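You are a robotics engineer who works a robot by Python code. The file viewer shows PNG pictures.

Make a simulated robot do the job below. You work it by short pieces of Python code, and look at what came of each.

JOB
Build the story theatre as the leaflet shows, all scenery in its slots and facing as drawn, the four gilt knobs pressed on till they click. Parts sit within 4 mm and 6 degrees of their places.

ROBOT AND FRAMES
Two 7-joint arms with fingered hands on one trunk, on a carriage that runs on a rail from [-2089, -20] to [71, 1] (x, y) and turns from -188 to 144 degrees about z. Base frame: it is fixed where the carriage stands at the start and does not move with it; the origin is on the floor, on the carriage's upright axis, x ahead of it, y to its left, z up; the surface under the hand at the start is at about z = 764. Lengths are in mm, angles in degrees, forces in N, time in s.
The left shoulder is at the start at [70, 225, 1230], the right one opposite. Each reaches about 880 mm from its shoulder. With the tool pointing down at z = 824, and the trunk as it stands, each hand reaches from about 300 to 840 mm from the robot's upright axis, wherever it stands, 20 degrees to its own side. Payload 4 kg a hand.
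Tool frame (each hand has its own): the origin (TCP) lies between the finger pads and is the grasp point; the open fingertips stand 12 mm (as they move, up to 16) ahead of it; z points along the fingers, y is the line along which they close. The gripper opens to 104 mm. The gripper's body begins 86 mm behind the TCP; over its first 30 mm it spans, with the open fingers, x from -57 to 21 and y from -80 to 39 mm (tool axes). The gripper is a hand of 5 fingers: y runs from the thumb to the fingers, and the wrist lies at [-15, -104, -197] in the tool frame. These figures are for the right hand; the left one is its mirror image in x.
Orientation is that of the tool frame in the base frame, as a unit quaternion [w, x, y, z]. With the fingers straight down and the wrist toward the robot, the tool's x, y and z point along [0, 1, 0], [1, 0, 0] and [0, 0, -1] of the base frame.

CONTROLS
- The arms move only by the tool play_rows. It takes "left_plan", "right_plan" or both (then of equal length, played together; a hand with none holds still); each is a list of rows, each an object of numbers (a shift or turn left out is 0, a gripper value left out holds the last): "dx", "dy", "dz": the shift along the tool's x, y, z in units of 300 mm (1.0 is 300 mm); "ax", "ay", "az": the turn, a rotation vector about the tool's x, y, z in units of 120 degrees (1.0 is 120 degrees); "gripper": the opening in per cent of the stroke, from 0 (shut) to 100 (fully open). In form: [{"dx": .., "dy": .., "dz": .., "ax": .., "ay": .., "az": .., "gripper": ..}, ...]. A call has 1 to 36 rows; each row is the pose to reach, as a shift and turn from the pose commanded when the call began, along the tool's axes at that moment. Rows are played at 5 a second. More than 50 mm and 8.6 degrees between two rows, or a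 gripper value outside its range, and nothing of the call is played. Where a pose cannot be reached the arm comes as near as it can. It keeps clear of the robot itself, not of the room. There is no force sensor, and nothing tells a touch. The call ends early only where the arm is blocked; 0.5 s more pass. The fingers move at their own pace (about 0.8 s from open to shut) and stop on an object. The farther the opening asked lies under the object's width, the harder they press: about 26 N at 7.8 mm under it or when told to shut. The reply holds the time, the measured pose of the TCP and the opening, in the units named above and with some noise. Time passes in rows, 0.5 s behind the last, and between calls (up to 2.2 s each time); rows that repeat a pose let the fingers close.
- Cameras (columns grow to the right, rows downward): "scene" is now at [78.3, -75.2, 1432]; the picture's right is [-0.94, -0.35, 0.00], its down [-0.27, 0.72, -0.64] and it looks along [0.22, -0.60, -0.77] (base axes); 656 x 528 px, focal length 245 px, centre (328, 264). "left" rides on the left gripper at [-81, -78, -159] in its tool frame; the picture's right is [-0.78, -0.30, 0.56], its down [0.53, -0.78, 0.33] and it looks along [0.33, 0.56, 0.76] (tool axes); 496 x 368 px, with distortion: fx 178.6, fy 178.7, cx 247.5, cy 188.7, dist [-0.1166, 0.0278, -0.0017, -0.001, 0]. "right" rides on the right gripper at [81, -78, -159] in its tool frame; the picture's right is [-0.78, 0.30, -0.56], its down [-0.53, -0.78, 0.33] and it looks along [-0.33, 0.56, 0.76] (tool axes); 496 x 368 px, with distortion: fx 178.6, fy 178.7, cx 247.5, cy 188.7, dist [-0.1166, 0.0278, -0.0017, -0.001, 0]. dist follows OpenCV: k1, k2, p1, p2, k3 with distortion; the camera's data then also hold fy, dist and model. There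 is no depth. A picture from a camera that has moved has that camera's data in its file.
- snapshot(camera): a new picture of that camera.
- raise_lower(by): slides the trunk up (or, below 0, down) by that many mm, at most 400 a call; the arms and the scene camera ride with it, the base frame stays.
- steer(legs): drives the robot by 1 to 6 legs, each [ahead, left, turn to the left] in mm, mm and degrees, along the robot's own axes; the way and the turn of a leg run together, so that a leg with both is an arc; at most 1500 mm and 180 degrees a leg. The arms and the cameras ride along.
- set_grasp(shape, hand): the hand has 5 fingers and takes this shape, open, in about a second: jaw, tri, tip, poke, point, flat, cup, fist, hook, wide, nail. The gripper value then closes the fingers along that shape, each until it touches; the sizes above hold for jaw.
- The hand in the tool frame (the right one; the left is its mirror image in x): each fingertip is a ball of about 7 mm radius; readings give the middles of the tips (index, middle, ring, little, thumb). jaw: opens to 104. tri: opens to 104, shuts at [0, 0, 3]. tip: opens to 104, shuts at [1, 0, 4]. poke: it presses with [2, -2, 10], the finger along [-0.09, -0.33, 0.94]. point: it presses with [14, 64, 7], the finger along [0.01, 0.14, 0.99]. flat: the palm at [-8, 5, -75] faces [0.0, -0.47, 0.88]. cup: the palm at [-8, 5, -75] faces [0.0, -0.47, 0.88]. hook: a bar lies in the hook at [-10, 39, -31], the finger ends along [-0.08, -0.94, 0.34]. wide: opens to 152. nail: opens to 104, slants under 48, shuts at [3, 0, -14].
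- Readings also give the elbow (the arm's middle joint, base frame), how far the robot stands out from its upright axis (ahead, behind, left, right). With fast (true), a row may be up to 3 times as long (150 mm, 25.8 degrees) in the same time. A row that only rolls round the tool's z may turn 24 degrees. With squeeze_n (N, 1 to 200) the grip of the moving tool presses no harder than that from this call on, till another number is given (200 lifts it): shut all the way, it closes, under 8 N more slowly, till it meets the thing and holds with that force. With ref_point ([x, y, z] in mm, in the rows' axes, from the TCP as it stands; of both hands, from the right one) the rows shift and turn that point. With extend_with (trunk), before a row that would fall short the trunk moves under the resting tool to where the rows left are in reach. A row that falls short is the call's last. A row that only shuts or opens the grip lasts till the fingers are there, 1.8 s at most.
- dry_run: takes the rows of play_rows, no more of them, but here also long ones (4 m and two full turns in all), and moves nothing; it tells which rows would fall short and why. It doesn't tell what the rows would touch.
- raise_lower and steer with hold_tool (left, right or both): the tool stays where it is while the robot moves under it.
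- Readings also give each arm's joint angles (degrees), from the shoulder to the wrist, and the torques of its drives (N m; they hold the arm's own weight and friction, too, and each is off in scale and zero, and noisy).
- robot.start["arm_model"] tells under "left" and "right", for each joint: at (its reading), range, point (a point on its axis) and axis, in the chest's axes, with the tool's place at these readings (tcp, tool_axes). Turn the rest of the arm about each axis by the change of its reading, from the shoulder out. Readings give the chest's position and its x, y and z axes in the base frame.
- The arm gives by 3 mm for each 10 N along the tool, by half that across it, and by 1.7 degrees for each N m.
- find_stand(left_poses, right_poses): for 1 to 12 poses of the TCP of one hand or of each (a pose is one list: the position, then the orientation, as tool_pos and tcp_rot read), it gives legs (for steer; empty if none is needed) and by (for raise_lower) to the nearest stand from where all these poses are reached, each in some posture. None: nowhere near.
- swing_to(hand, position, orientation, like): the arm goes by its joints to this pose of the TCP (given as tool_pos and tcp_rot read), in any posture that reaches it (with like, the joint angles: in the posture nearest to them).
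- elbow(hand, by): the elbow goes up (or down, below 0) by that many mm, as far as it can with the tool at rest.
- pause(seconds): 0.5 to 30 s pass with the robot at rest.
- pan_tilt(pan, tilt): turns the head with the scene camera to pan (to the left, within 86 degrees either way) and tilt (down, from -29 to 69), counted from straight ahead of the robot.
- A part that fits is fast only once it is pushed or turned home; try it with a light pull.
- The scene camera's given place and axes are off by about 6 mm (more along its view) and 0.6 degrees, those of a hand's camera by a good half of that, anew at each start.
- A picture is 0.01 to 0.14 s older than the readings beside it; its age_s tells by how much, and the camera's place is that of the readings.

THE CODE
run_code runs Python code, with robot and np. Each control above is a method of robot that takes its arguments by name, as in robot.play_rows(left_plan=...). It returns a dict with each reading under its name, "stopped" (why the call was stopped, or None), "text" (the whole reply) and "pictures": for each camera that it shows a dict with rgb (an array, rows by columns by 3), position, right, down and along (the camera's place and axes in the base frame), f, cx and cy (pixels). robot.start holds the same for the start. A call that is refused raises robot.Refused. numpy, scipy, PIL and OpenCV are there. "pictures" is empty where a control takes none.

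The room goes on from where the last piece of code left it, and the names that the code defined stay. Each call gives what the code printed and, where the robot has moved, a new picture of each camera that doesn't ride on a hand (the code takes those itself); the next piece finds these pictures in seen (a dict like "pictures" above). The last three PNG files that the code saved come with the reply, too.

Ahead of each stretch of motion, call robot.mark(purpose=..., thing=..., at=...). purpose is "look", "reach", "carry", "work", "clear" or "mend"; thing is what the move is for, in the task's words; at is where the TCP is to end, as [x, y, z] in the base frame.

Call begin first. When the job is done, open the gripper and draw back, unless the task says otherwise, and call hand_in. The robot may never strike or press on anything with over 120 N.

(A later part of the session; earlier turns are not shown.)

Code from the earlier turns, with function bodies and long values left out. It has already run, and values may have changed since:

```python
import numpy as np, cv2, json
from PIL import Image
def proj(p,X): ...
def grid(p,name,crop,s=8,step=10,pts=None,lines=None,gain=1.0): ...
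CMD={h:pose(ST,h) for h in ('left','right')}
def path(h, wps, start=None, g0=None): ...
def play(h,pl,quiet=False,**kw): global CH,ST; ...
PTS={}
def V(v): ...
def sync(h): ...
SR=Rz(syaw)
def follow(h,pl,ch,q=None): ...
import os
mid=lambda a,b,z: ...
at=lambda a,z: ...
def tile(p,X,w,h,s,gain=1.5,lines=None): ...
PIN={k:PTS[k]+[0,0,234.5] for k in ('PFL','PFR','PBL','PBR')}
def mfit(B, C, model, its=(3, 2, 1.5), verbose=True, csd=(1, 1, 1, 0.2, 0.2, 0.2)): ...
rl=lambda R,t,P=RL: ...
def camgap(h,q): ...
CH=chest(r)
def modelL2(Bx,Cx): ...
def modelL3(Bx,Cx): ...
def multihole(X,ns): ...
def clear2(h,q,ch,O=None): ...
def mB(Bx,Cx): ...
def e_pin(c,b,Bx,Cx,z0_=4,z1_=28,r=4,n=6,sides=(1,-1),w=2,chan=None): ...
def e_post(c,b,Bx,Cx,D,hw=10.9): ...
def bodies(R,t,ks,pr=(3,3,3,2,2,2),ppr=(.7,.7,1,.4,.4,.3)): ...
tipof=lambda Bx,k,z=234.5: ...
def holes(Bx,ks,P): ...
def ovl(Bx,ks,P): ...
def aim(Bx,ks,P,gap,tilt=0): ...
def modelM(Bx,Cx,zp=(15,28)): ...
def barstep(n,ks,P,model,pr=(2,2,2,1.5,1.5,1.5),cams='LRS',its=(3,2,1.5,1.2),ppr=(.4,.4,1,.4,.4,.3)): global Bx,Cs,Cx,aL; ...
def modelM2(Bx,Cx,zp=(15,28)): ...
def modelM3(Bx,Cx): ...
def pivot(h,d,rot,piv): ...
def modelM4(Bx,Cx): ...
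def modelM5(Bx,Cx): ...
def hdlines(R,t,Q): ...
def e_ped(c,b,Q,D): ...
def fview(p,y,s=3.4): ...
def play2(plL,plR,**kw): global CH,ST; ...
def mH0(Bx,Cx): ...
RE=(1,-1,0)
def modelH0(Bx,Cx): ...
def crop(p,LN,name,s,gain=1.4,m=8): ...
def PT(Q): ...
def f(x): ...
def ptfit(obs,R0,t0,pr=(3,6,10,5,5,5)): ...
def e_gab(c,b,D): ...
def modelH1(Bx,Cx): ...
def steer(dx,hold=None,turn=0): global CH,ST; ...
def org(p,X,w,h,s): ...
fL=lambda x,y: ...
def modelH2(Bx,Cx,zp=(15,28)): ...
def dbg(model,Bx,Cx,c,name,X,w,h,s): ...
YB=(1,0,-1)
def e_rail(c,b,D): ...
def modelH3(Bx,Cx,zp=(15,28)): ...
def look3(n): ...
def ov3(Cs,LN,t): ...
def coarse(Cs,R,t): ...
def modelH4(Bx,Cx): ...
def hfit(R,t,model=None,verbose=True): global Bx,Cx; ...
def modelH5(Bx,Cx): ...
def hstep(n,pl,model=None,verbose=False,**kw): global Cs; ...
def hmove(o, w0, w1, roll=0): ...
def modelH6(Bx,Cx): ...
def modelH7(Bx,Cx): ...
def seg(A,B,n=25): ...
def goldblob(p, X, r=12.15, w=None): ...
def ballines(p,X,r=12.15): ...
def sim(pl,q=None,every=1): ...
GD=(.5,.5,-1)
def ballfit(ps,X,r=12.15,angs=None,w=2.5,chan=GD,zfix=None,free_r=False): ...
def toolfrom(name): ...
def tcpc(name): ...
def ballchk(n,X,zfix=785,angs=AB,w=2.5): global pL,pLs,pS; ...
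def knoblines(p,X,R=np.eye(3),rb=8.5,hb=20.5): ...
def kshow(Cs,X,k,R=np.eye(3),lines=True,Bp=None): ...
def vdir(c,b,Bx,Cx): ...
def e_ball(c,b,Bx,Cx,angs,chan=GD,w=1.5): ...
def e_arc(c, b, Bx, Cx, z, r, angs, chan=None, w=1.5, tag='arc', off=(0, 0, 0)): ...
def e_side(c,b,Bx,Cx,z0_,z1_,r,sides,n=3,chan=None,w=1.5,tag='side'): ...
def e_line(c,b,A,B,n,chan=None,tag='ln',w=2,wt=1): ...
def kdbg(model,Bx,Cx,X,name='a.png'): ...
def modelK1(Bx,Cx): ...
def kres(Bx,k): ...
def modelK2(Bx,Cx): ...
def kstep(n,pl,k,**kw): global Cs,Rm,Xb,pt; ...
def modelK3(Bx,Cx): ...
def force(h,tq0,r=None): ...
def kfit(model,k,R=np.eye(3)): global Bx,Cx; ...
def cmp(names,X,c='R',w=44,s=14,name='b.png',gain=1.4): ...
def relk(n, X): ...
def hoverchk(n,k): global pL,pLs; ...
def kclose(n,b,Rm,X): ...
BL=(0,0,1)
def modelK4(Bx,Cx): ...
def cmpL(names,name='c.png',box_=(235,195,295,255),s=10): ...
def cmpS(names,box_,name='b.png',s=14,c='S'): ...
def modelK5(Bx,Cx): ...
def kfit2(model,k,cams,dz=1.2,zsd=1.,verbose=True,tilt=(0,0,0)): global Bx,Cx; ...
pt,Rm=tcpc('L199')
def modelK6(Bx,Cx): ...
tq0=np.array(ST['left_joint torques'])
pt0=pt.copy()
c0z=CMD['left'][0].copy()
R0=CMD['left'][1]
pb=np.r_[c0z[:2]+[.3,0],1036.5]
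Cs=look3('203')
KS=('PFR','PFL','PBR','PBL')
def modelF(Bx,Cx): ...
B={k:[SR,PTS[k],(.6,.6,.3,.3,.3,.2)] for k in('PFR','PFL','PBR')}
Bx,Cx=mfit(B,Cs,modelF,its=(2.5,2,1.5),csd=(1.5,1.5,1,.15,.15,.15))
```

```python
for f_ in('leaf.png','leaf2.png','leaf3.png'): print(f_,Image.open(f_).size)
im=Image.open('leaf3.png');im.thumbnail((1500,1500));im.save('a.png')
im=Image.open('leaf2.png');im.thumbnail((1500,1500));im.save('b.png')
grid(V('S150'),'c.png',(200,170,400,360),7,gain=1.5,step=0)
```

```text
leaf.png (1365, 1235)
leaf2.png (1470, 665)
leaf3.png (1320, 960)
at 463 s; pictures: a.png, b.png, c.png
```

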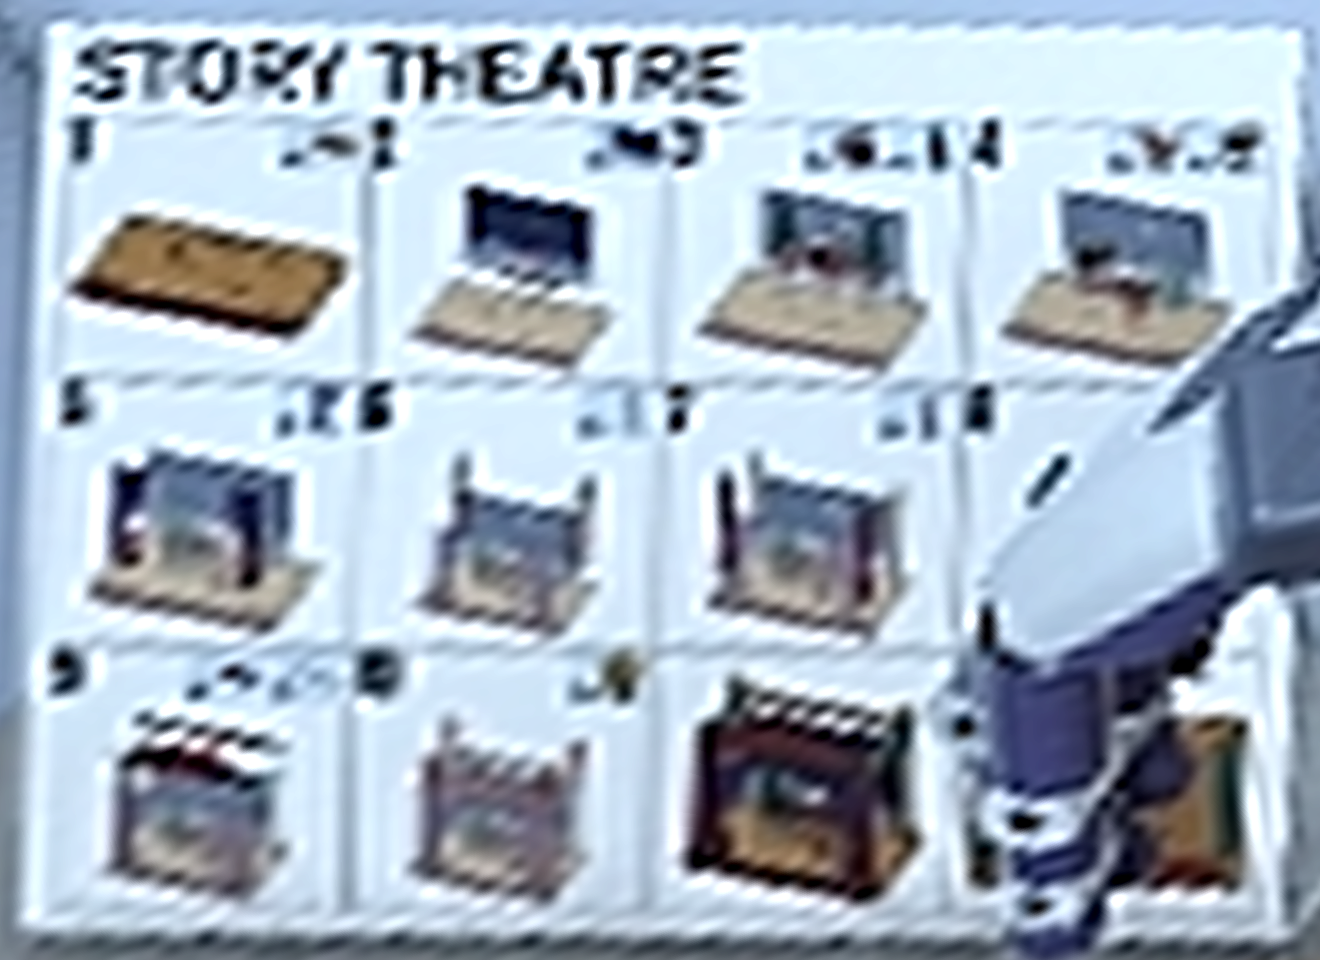

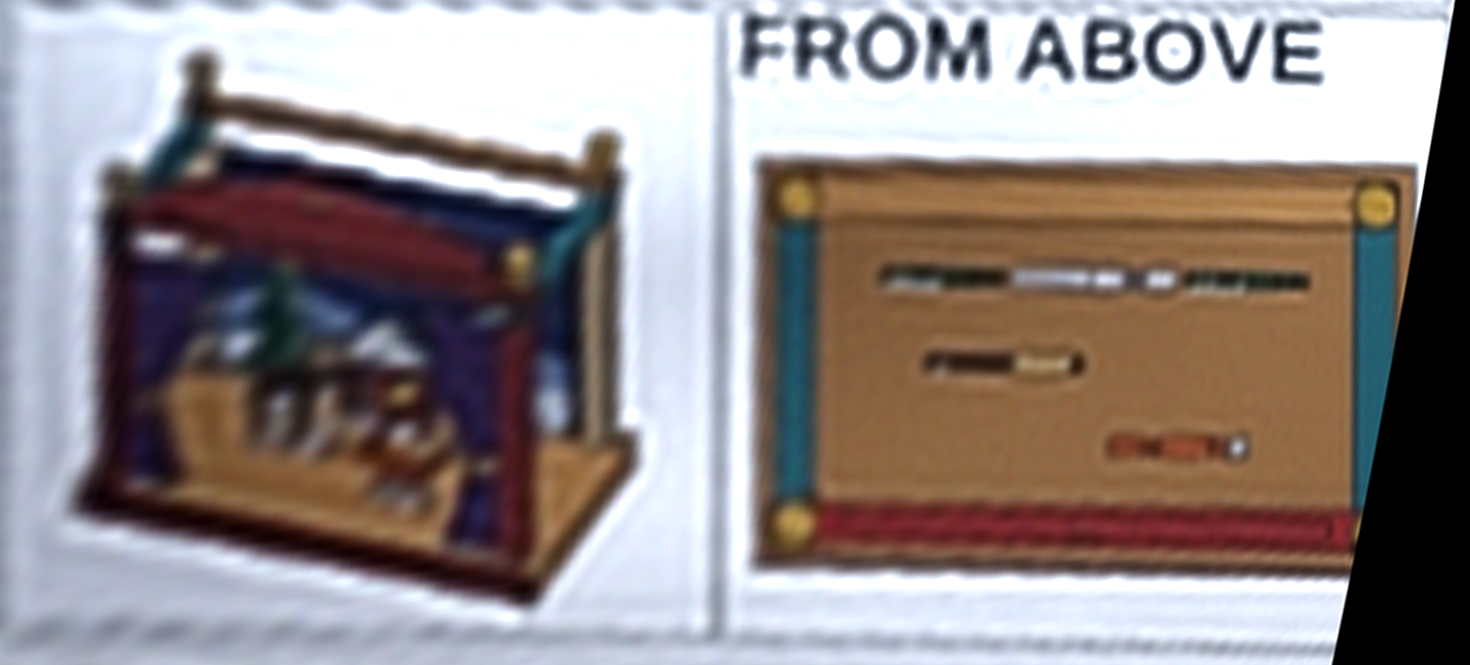

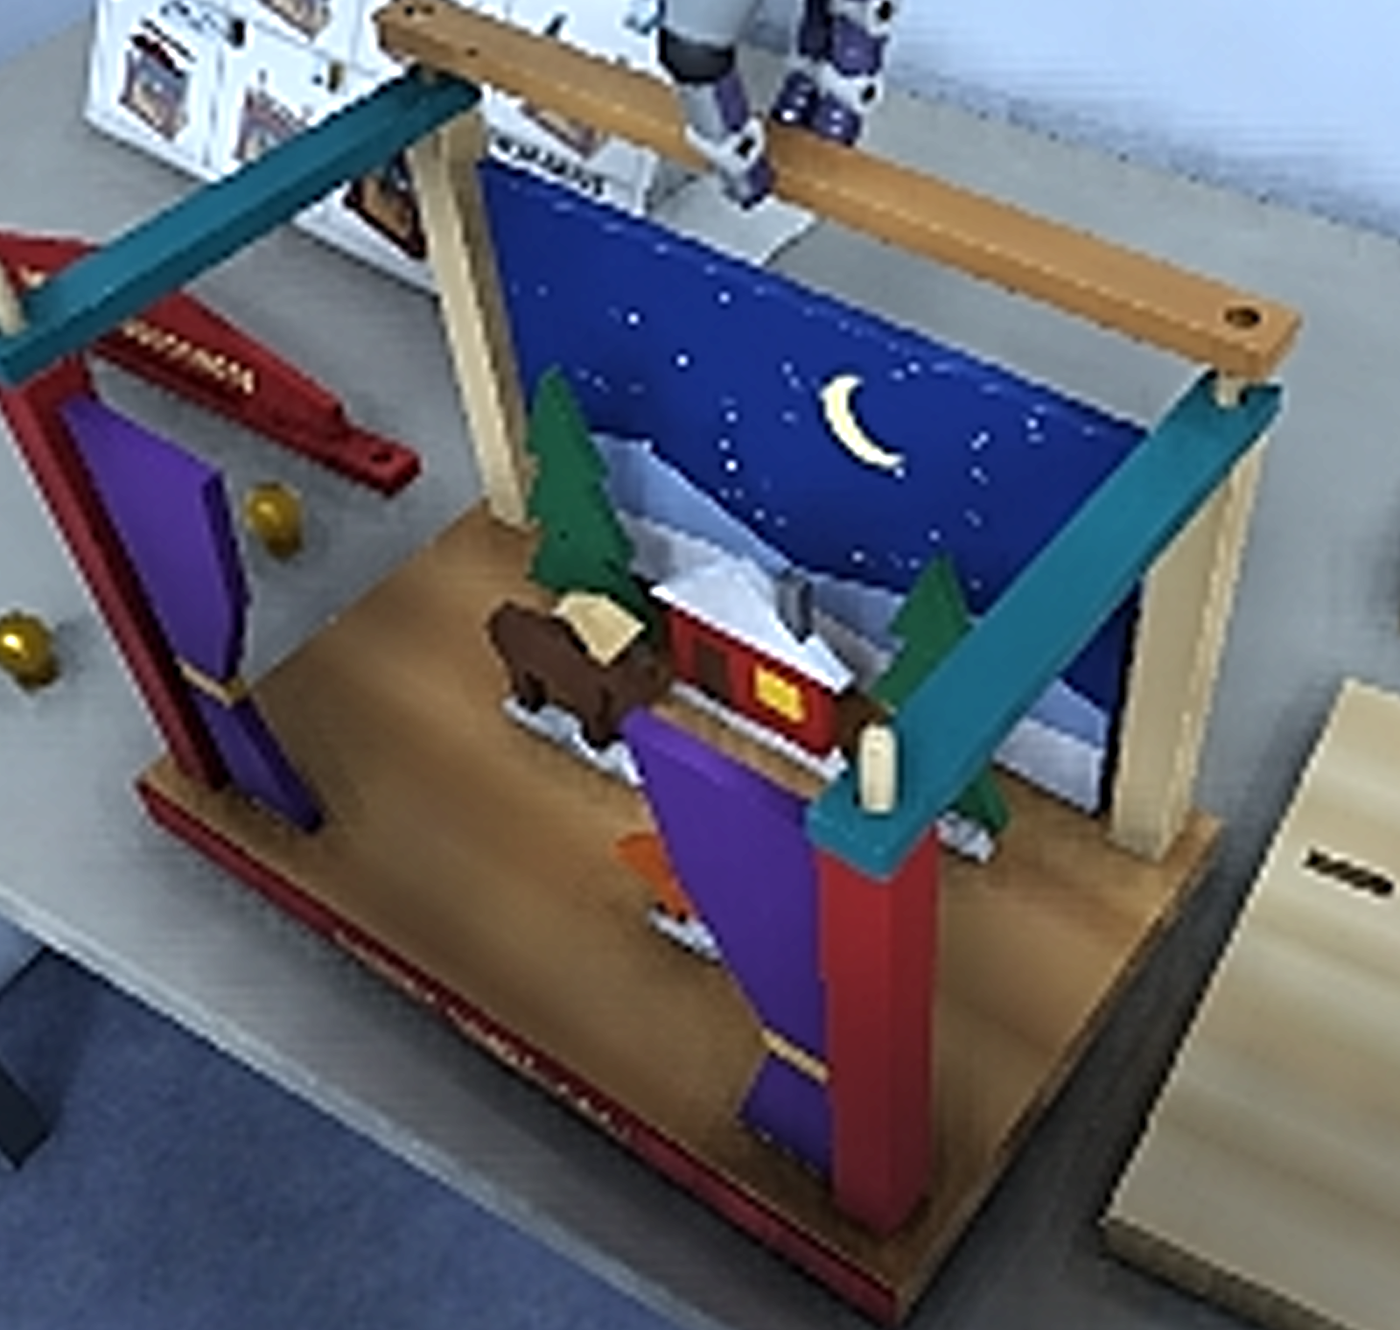

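```python
sync('right')
pL0,RL0=CMD['left'];pR0,RR0=CMD['right'];pL1=np.array([660.,-410,1140]);pR1=pR0+[-80,30,50];N=6
plL=[(pL0+(pL1-pL0)*np.array([t**1.3,t**1.3,t**.6]),RL0,100 if i>0 else 60) for i,t in enumerate(np.linspace(1/N,1,N))]
plR=[(pR0+(pR1-pR0)*t,RR0,100 if i>0 else 60) for i,t in enumerate(np.linspace(1/N,1,N))]
sim(plL,every=2);print([(round(e,1),round(m),camgap('right',q)) for q,e,m in follow('right',plR,CH)])
robot.mark(purpose='clear',thing='story theatre',at=[660.,-410.,1140.])
play2(plL,plR)
Cs=look3('204')
a=Image.fromarray(np.hstack([tile(V(n),mid('PFR','PBL',900),230,230,4,1.5) for n in('S162','S204')]));a.save('a.png');os.remove('t.png')
grid(Cs['L'],'b.png',(0,0,496,368),3,gain=1.3,step=0);grid(Cs['R'],'c.png',(0,0,496,368),3,gain=1.2,step=0)
```

```text
[ 557. -510. 1105.] [106.  73. -78.  87.  97. -79.  -4.] e 0.0 m 36 cam 106 clr 208
[ 592. -476. 1122.] [108.  77. -76.  86.  99. -84.  -9.] e 0.0 m 31 cam 105 clr 234
[ 636. -433. 1134.] [110.  82. -74.  83. 101. -89. -16.] e 0.0 m 26 cam 101 clr 265
[ 660. -410. 1140.] [112.  84. -73.  81. 101. -92. -19.] e 0.0 m 23 cam 98 clr 282
[(0.0, 37, 91), (0.0, 36, 91), (0.0, 35, 90), (0.0, 33, 89), (0.0, 32, 88), (0.0, 31, 88)]
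left t 465.6 pos [ 660.1 -411.5 1136.9] err [ 0.1 -1.5 -3.1] rot err [0.25, 0.12, 0.18] open 97.7 q [108.9, 83.9, -70.8, 80.9, 100.7, -92.1, -19.4] tq [6.83, -4.58, 4.39, 0.75, 0.25, 0.59, -0.01] elb [636.2, -62.8, 1133.3] chestz 1112.7
right t 465.6 pos [  28.8 -479.7 1062.8] err [ 2.6 -0.3  1.1] rot err [-0.04, -0.05, -0.06] open 98.2 q [78.9, 49.0, -60.1, 99.7, 133.0, -70.5, -49.9] tq [14.55, 1.89, 8.3, 0.92, 0.77, 0.62, 0.11] elb [-367.9, -349.4, 1073.9] chestz 1112.7
at 473 s; pictures: scene, a.png, b.png, c.png
```

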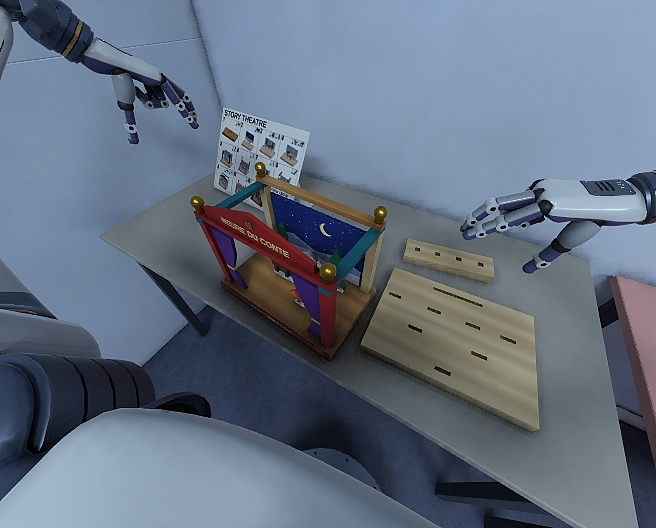

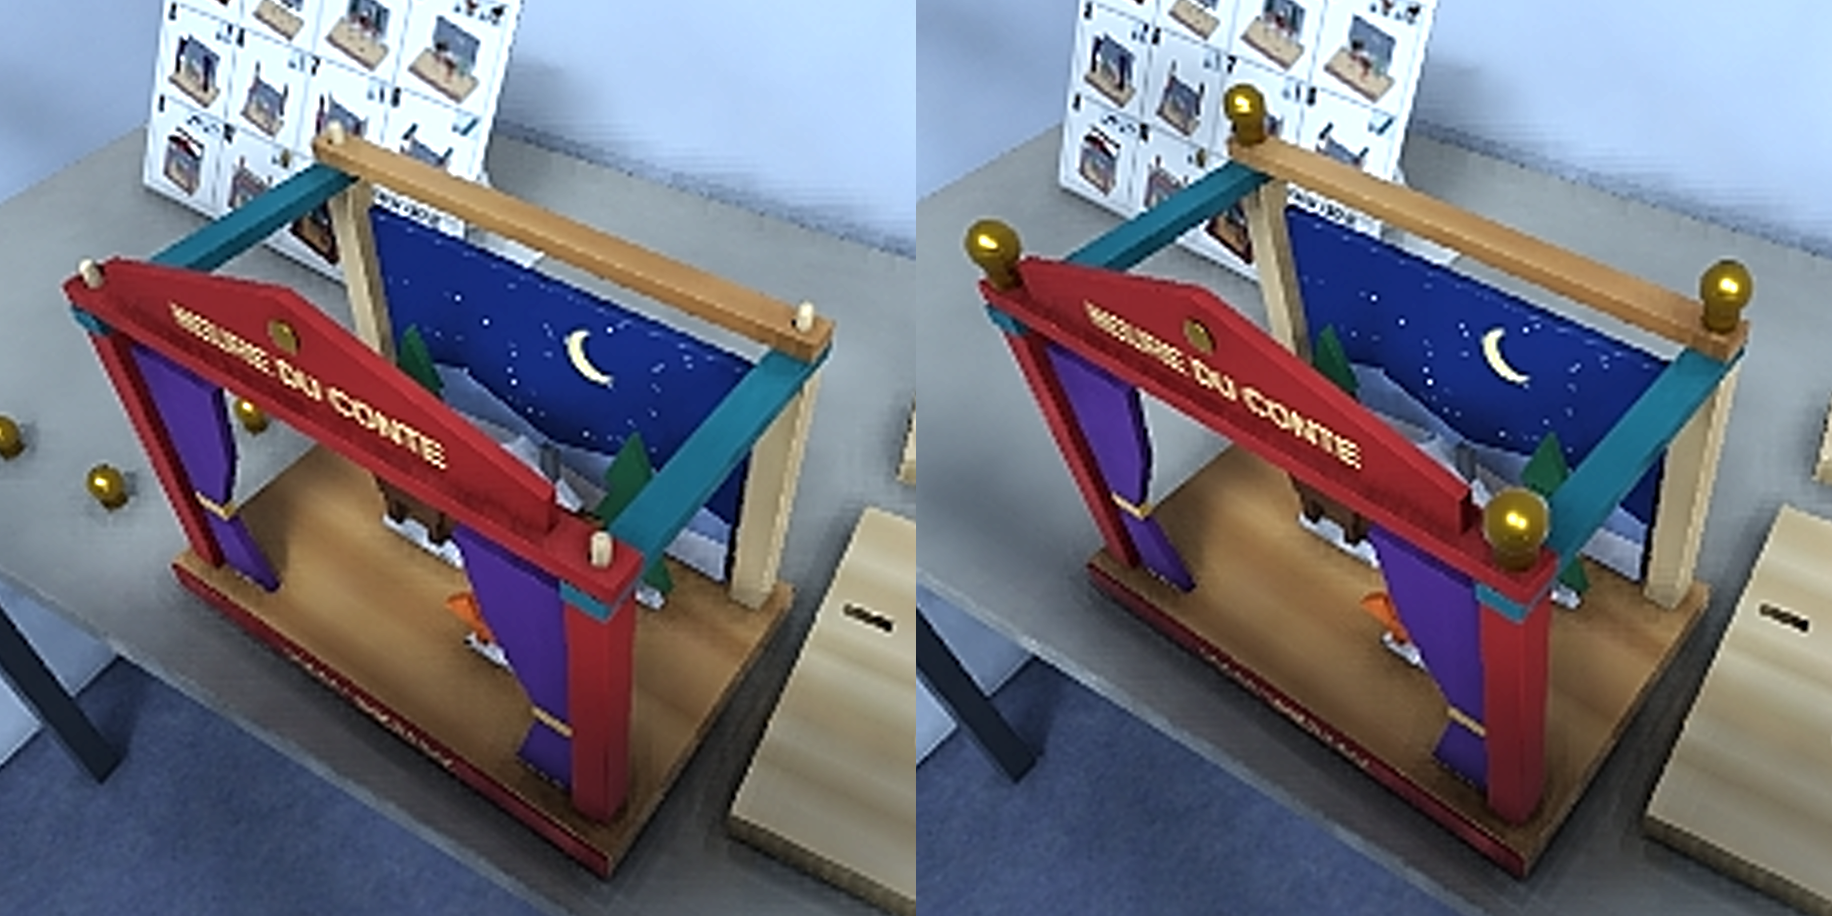

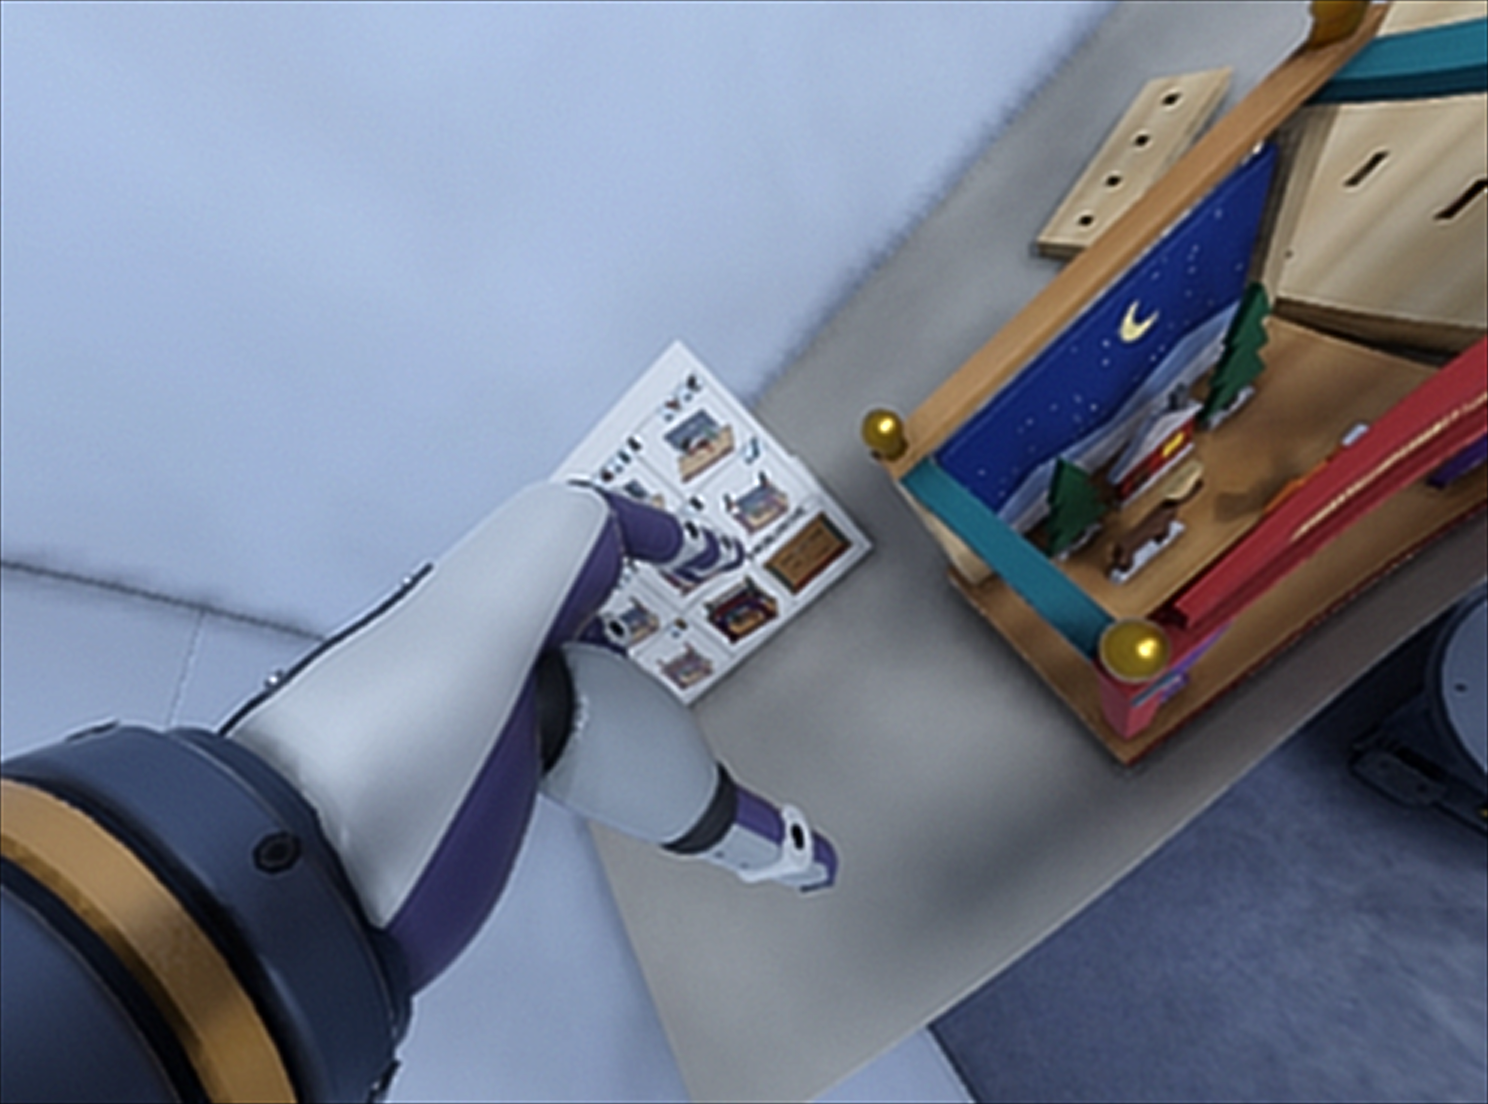

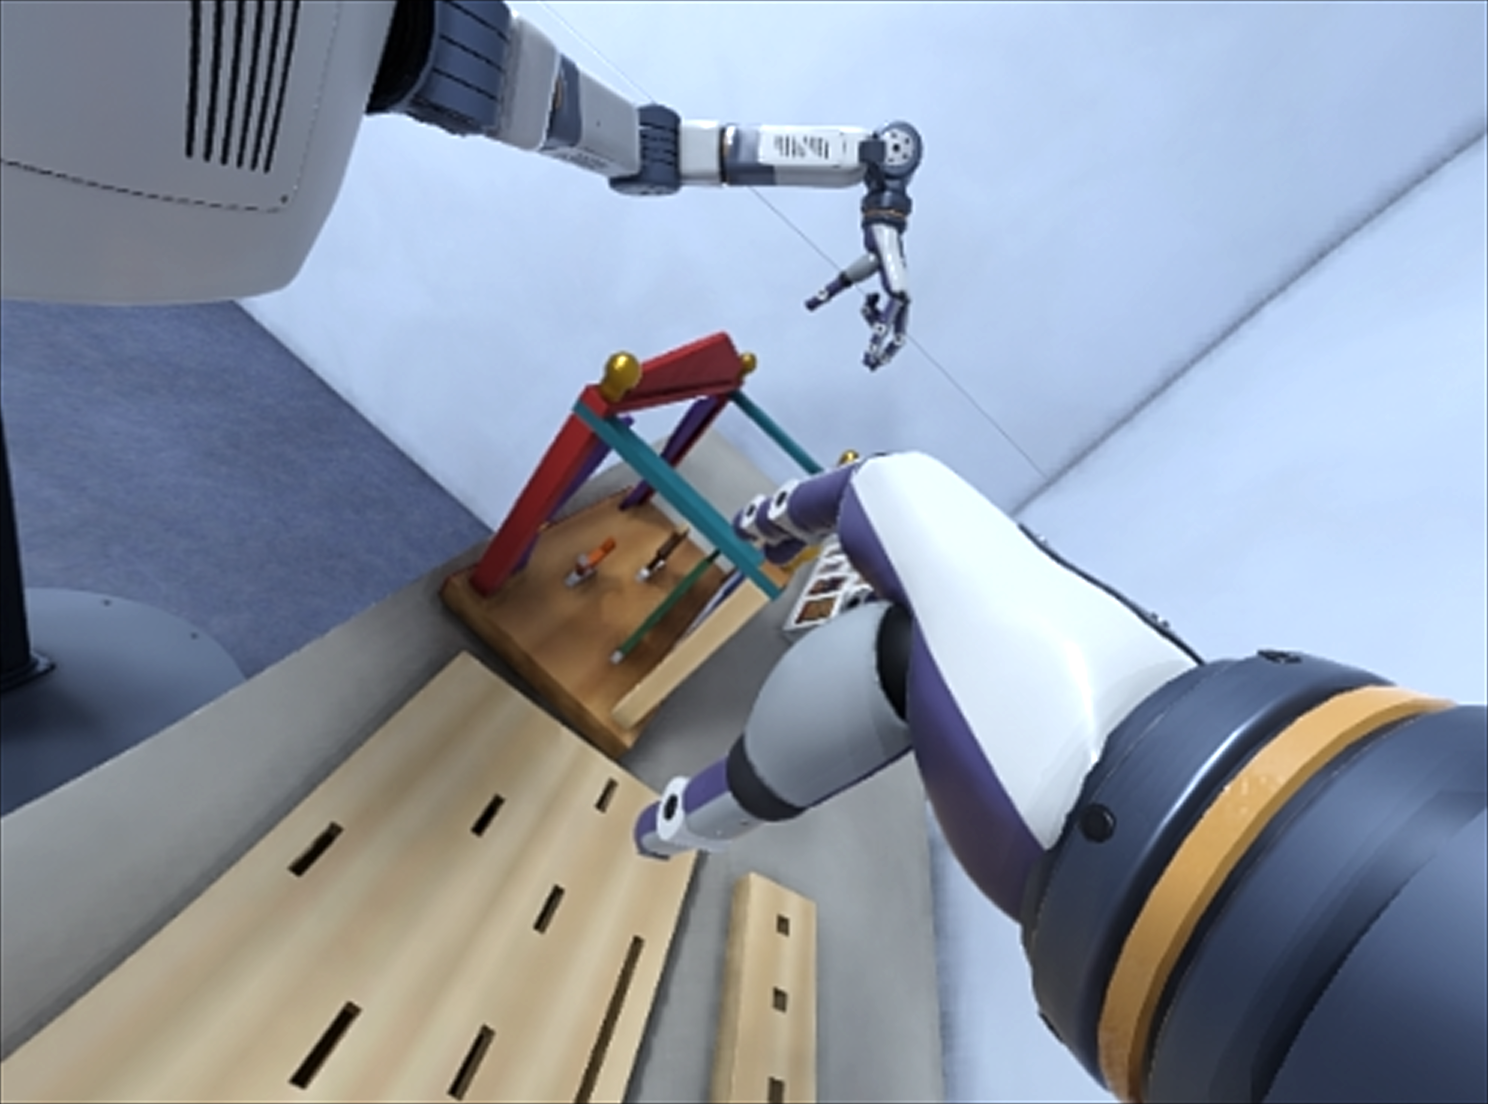

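```python
Cs=look3('205')
for c in 'SLR':
    d=np.abs(V(c+'205')['rgb'].astype(float)-V(c+'204')['rgb'].astype(float)).max(2);print(c,np.percentile(d,[50,99,99.9]),d.max())
def modelG(Bx,Cx): return [e for e in modelF(Bx,Cx) if e[0]=='S' or(e[0]=='R' and e[1] in('kPFR','PFR'))]+e_ball('L','kPBL',Bx,Cx,range(-110,111,20),GD)+e_ball('L','kPFL',Bx,Cx,range(0,360,30),(0,1,-1))
Bx,Cx=mfit(B,Cs,modelG,its=(2.5,2,1.5),csd=(1.5,1.5,1,.15,.15,.15),verbose=False)
for k in KS: print(k,'knob centre - nominal',SR.T@(Bx['k'+k][1]-at(k,1037)))
grid(Cs['S'],'a.png',(180,150,410,370),5,gain=1.5,step=0)
```

```text
S [1. 1. 3.] 13.0
L [2. 4. 4.] 8.0
R [5. 8. 8.] 19.0
PFR knob centre - nominal [-0.3  0.2  0.3]
PFL knob centre - nominal [-0.1 -1.3 -0.9]
PBR knob centre - nominal [ 0.1 -0.1 -0.9]
PBL knob centre - nominal [ 1.4 -0.7 -1.6]
at 483 s; pictures: a.png
```

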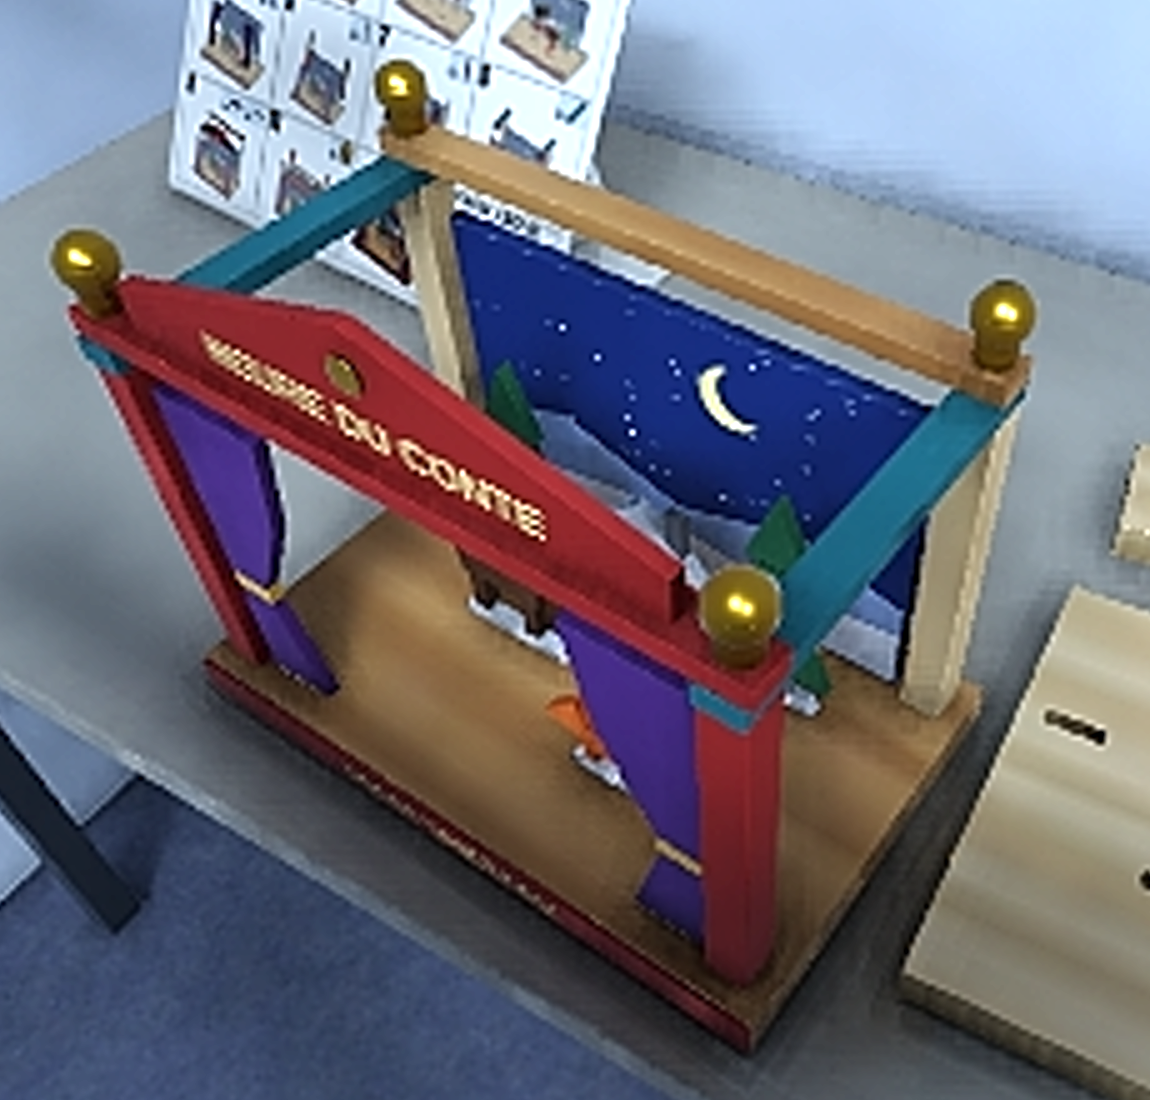

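Request:
hand_in()

```text
Handed in.
```

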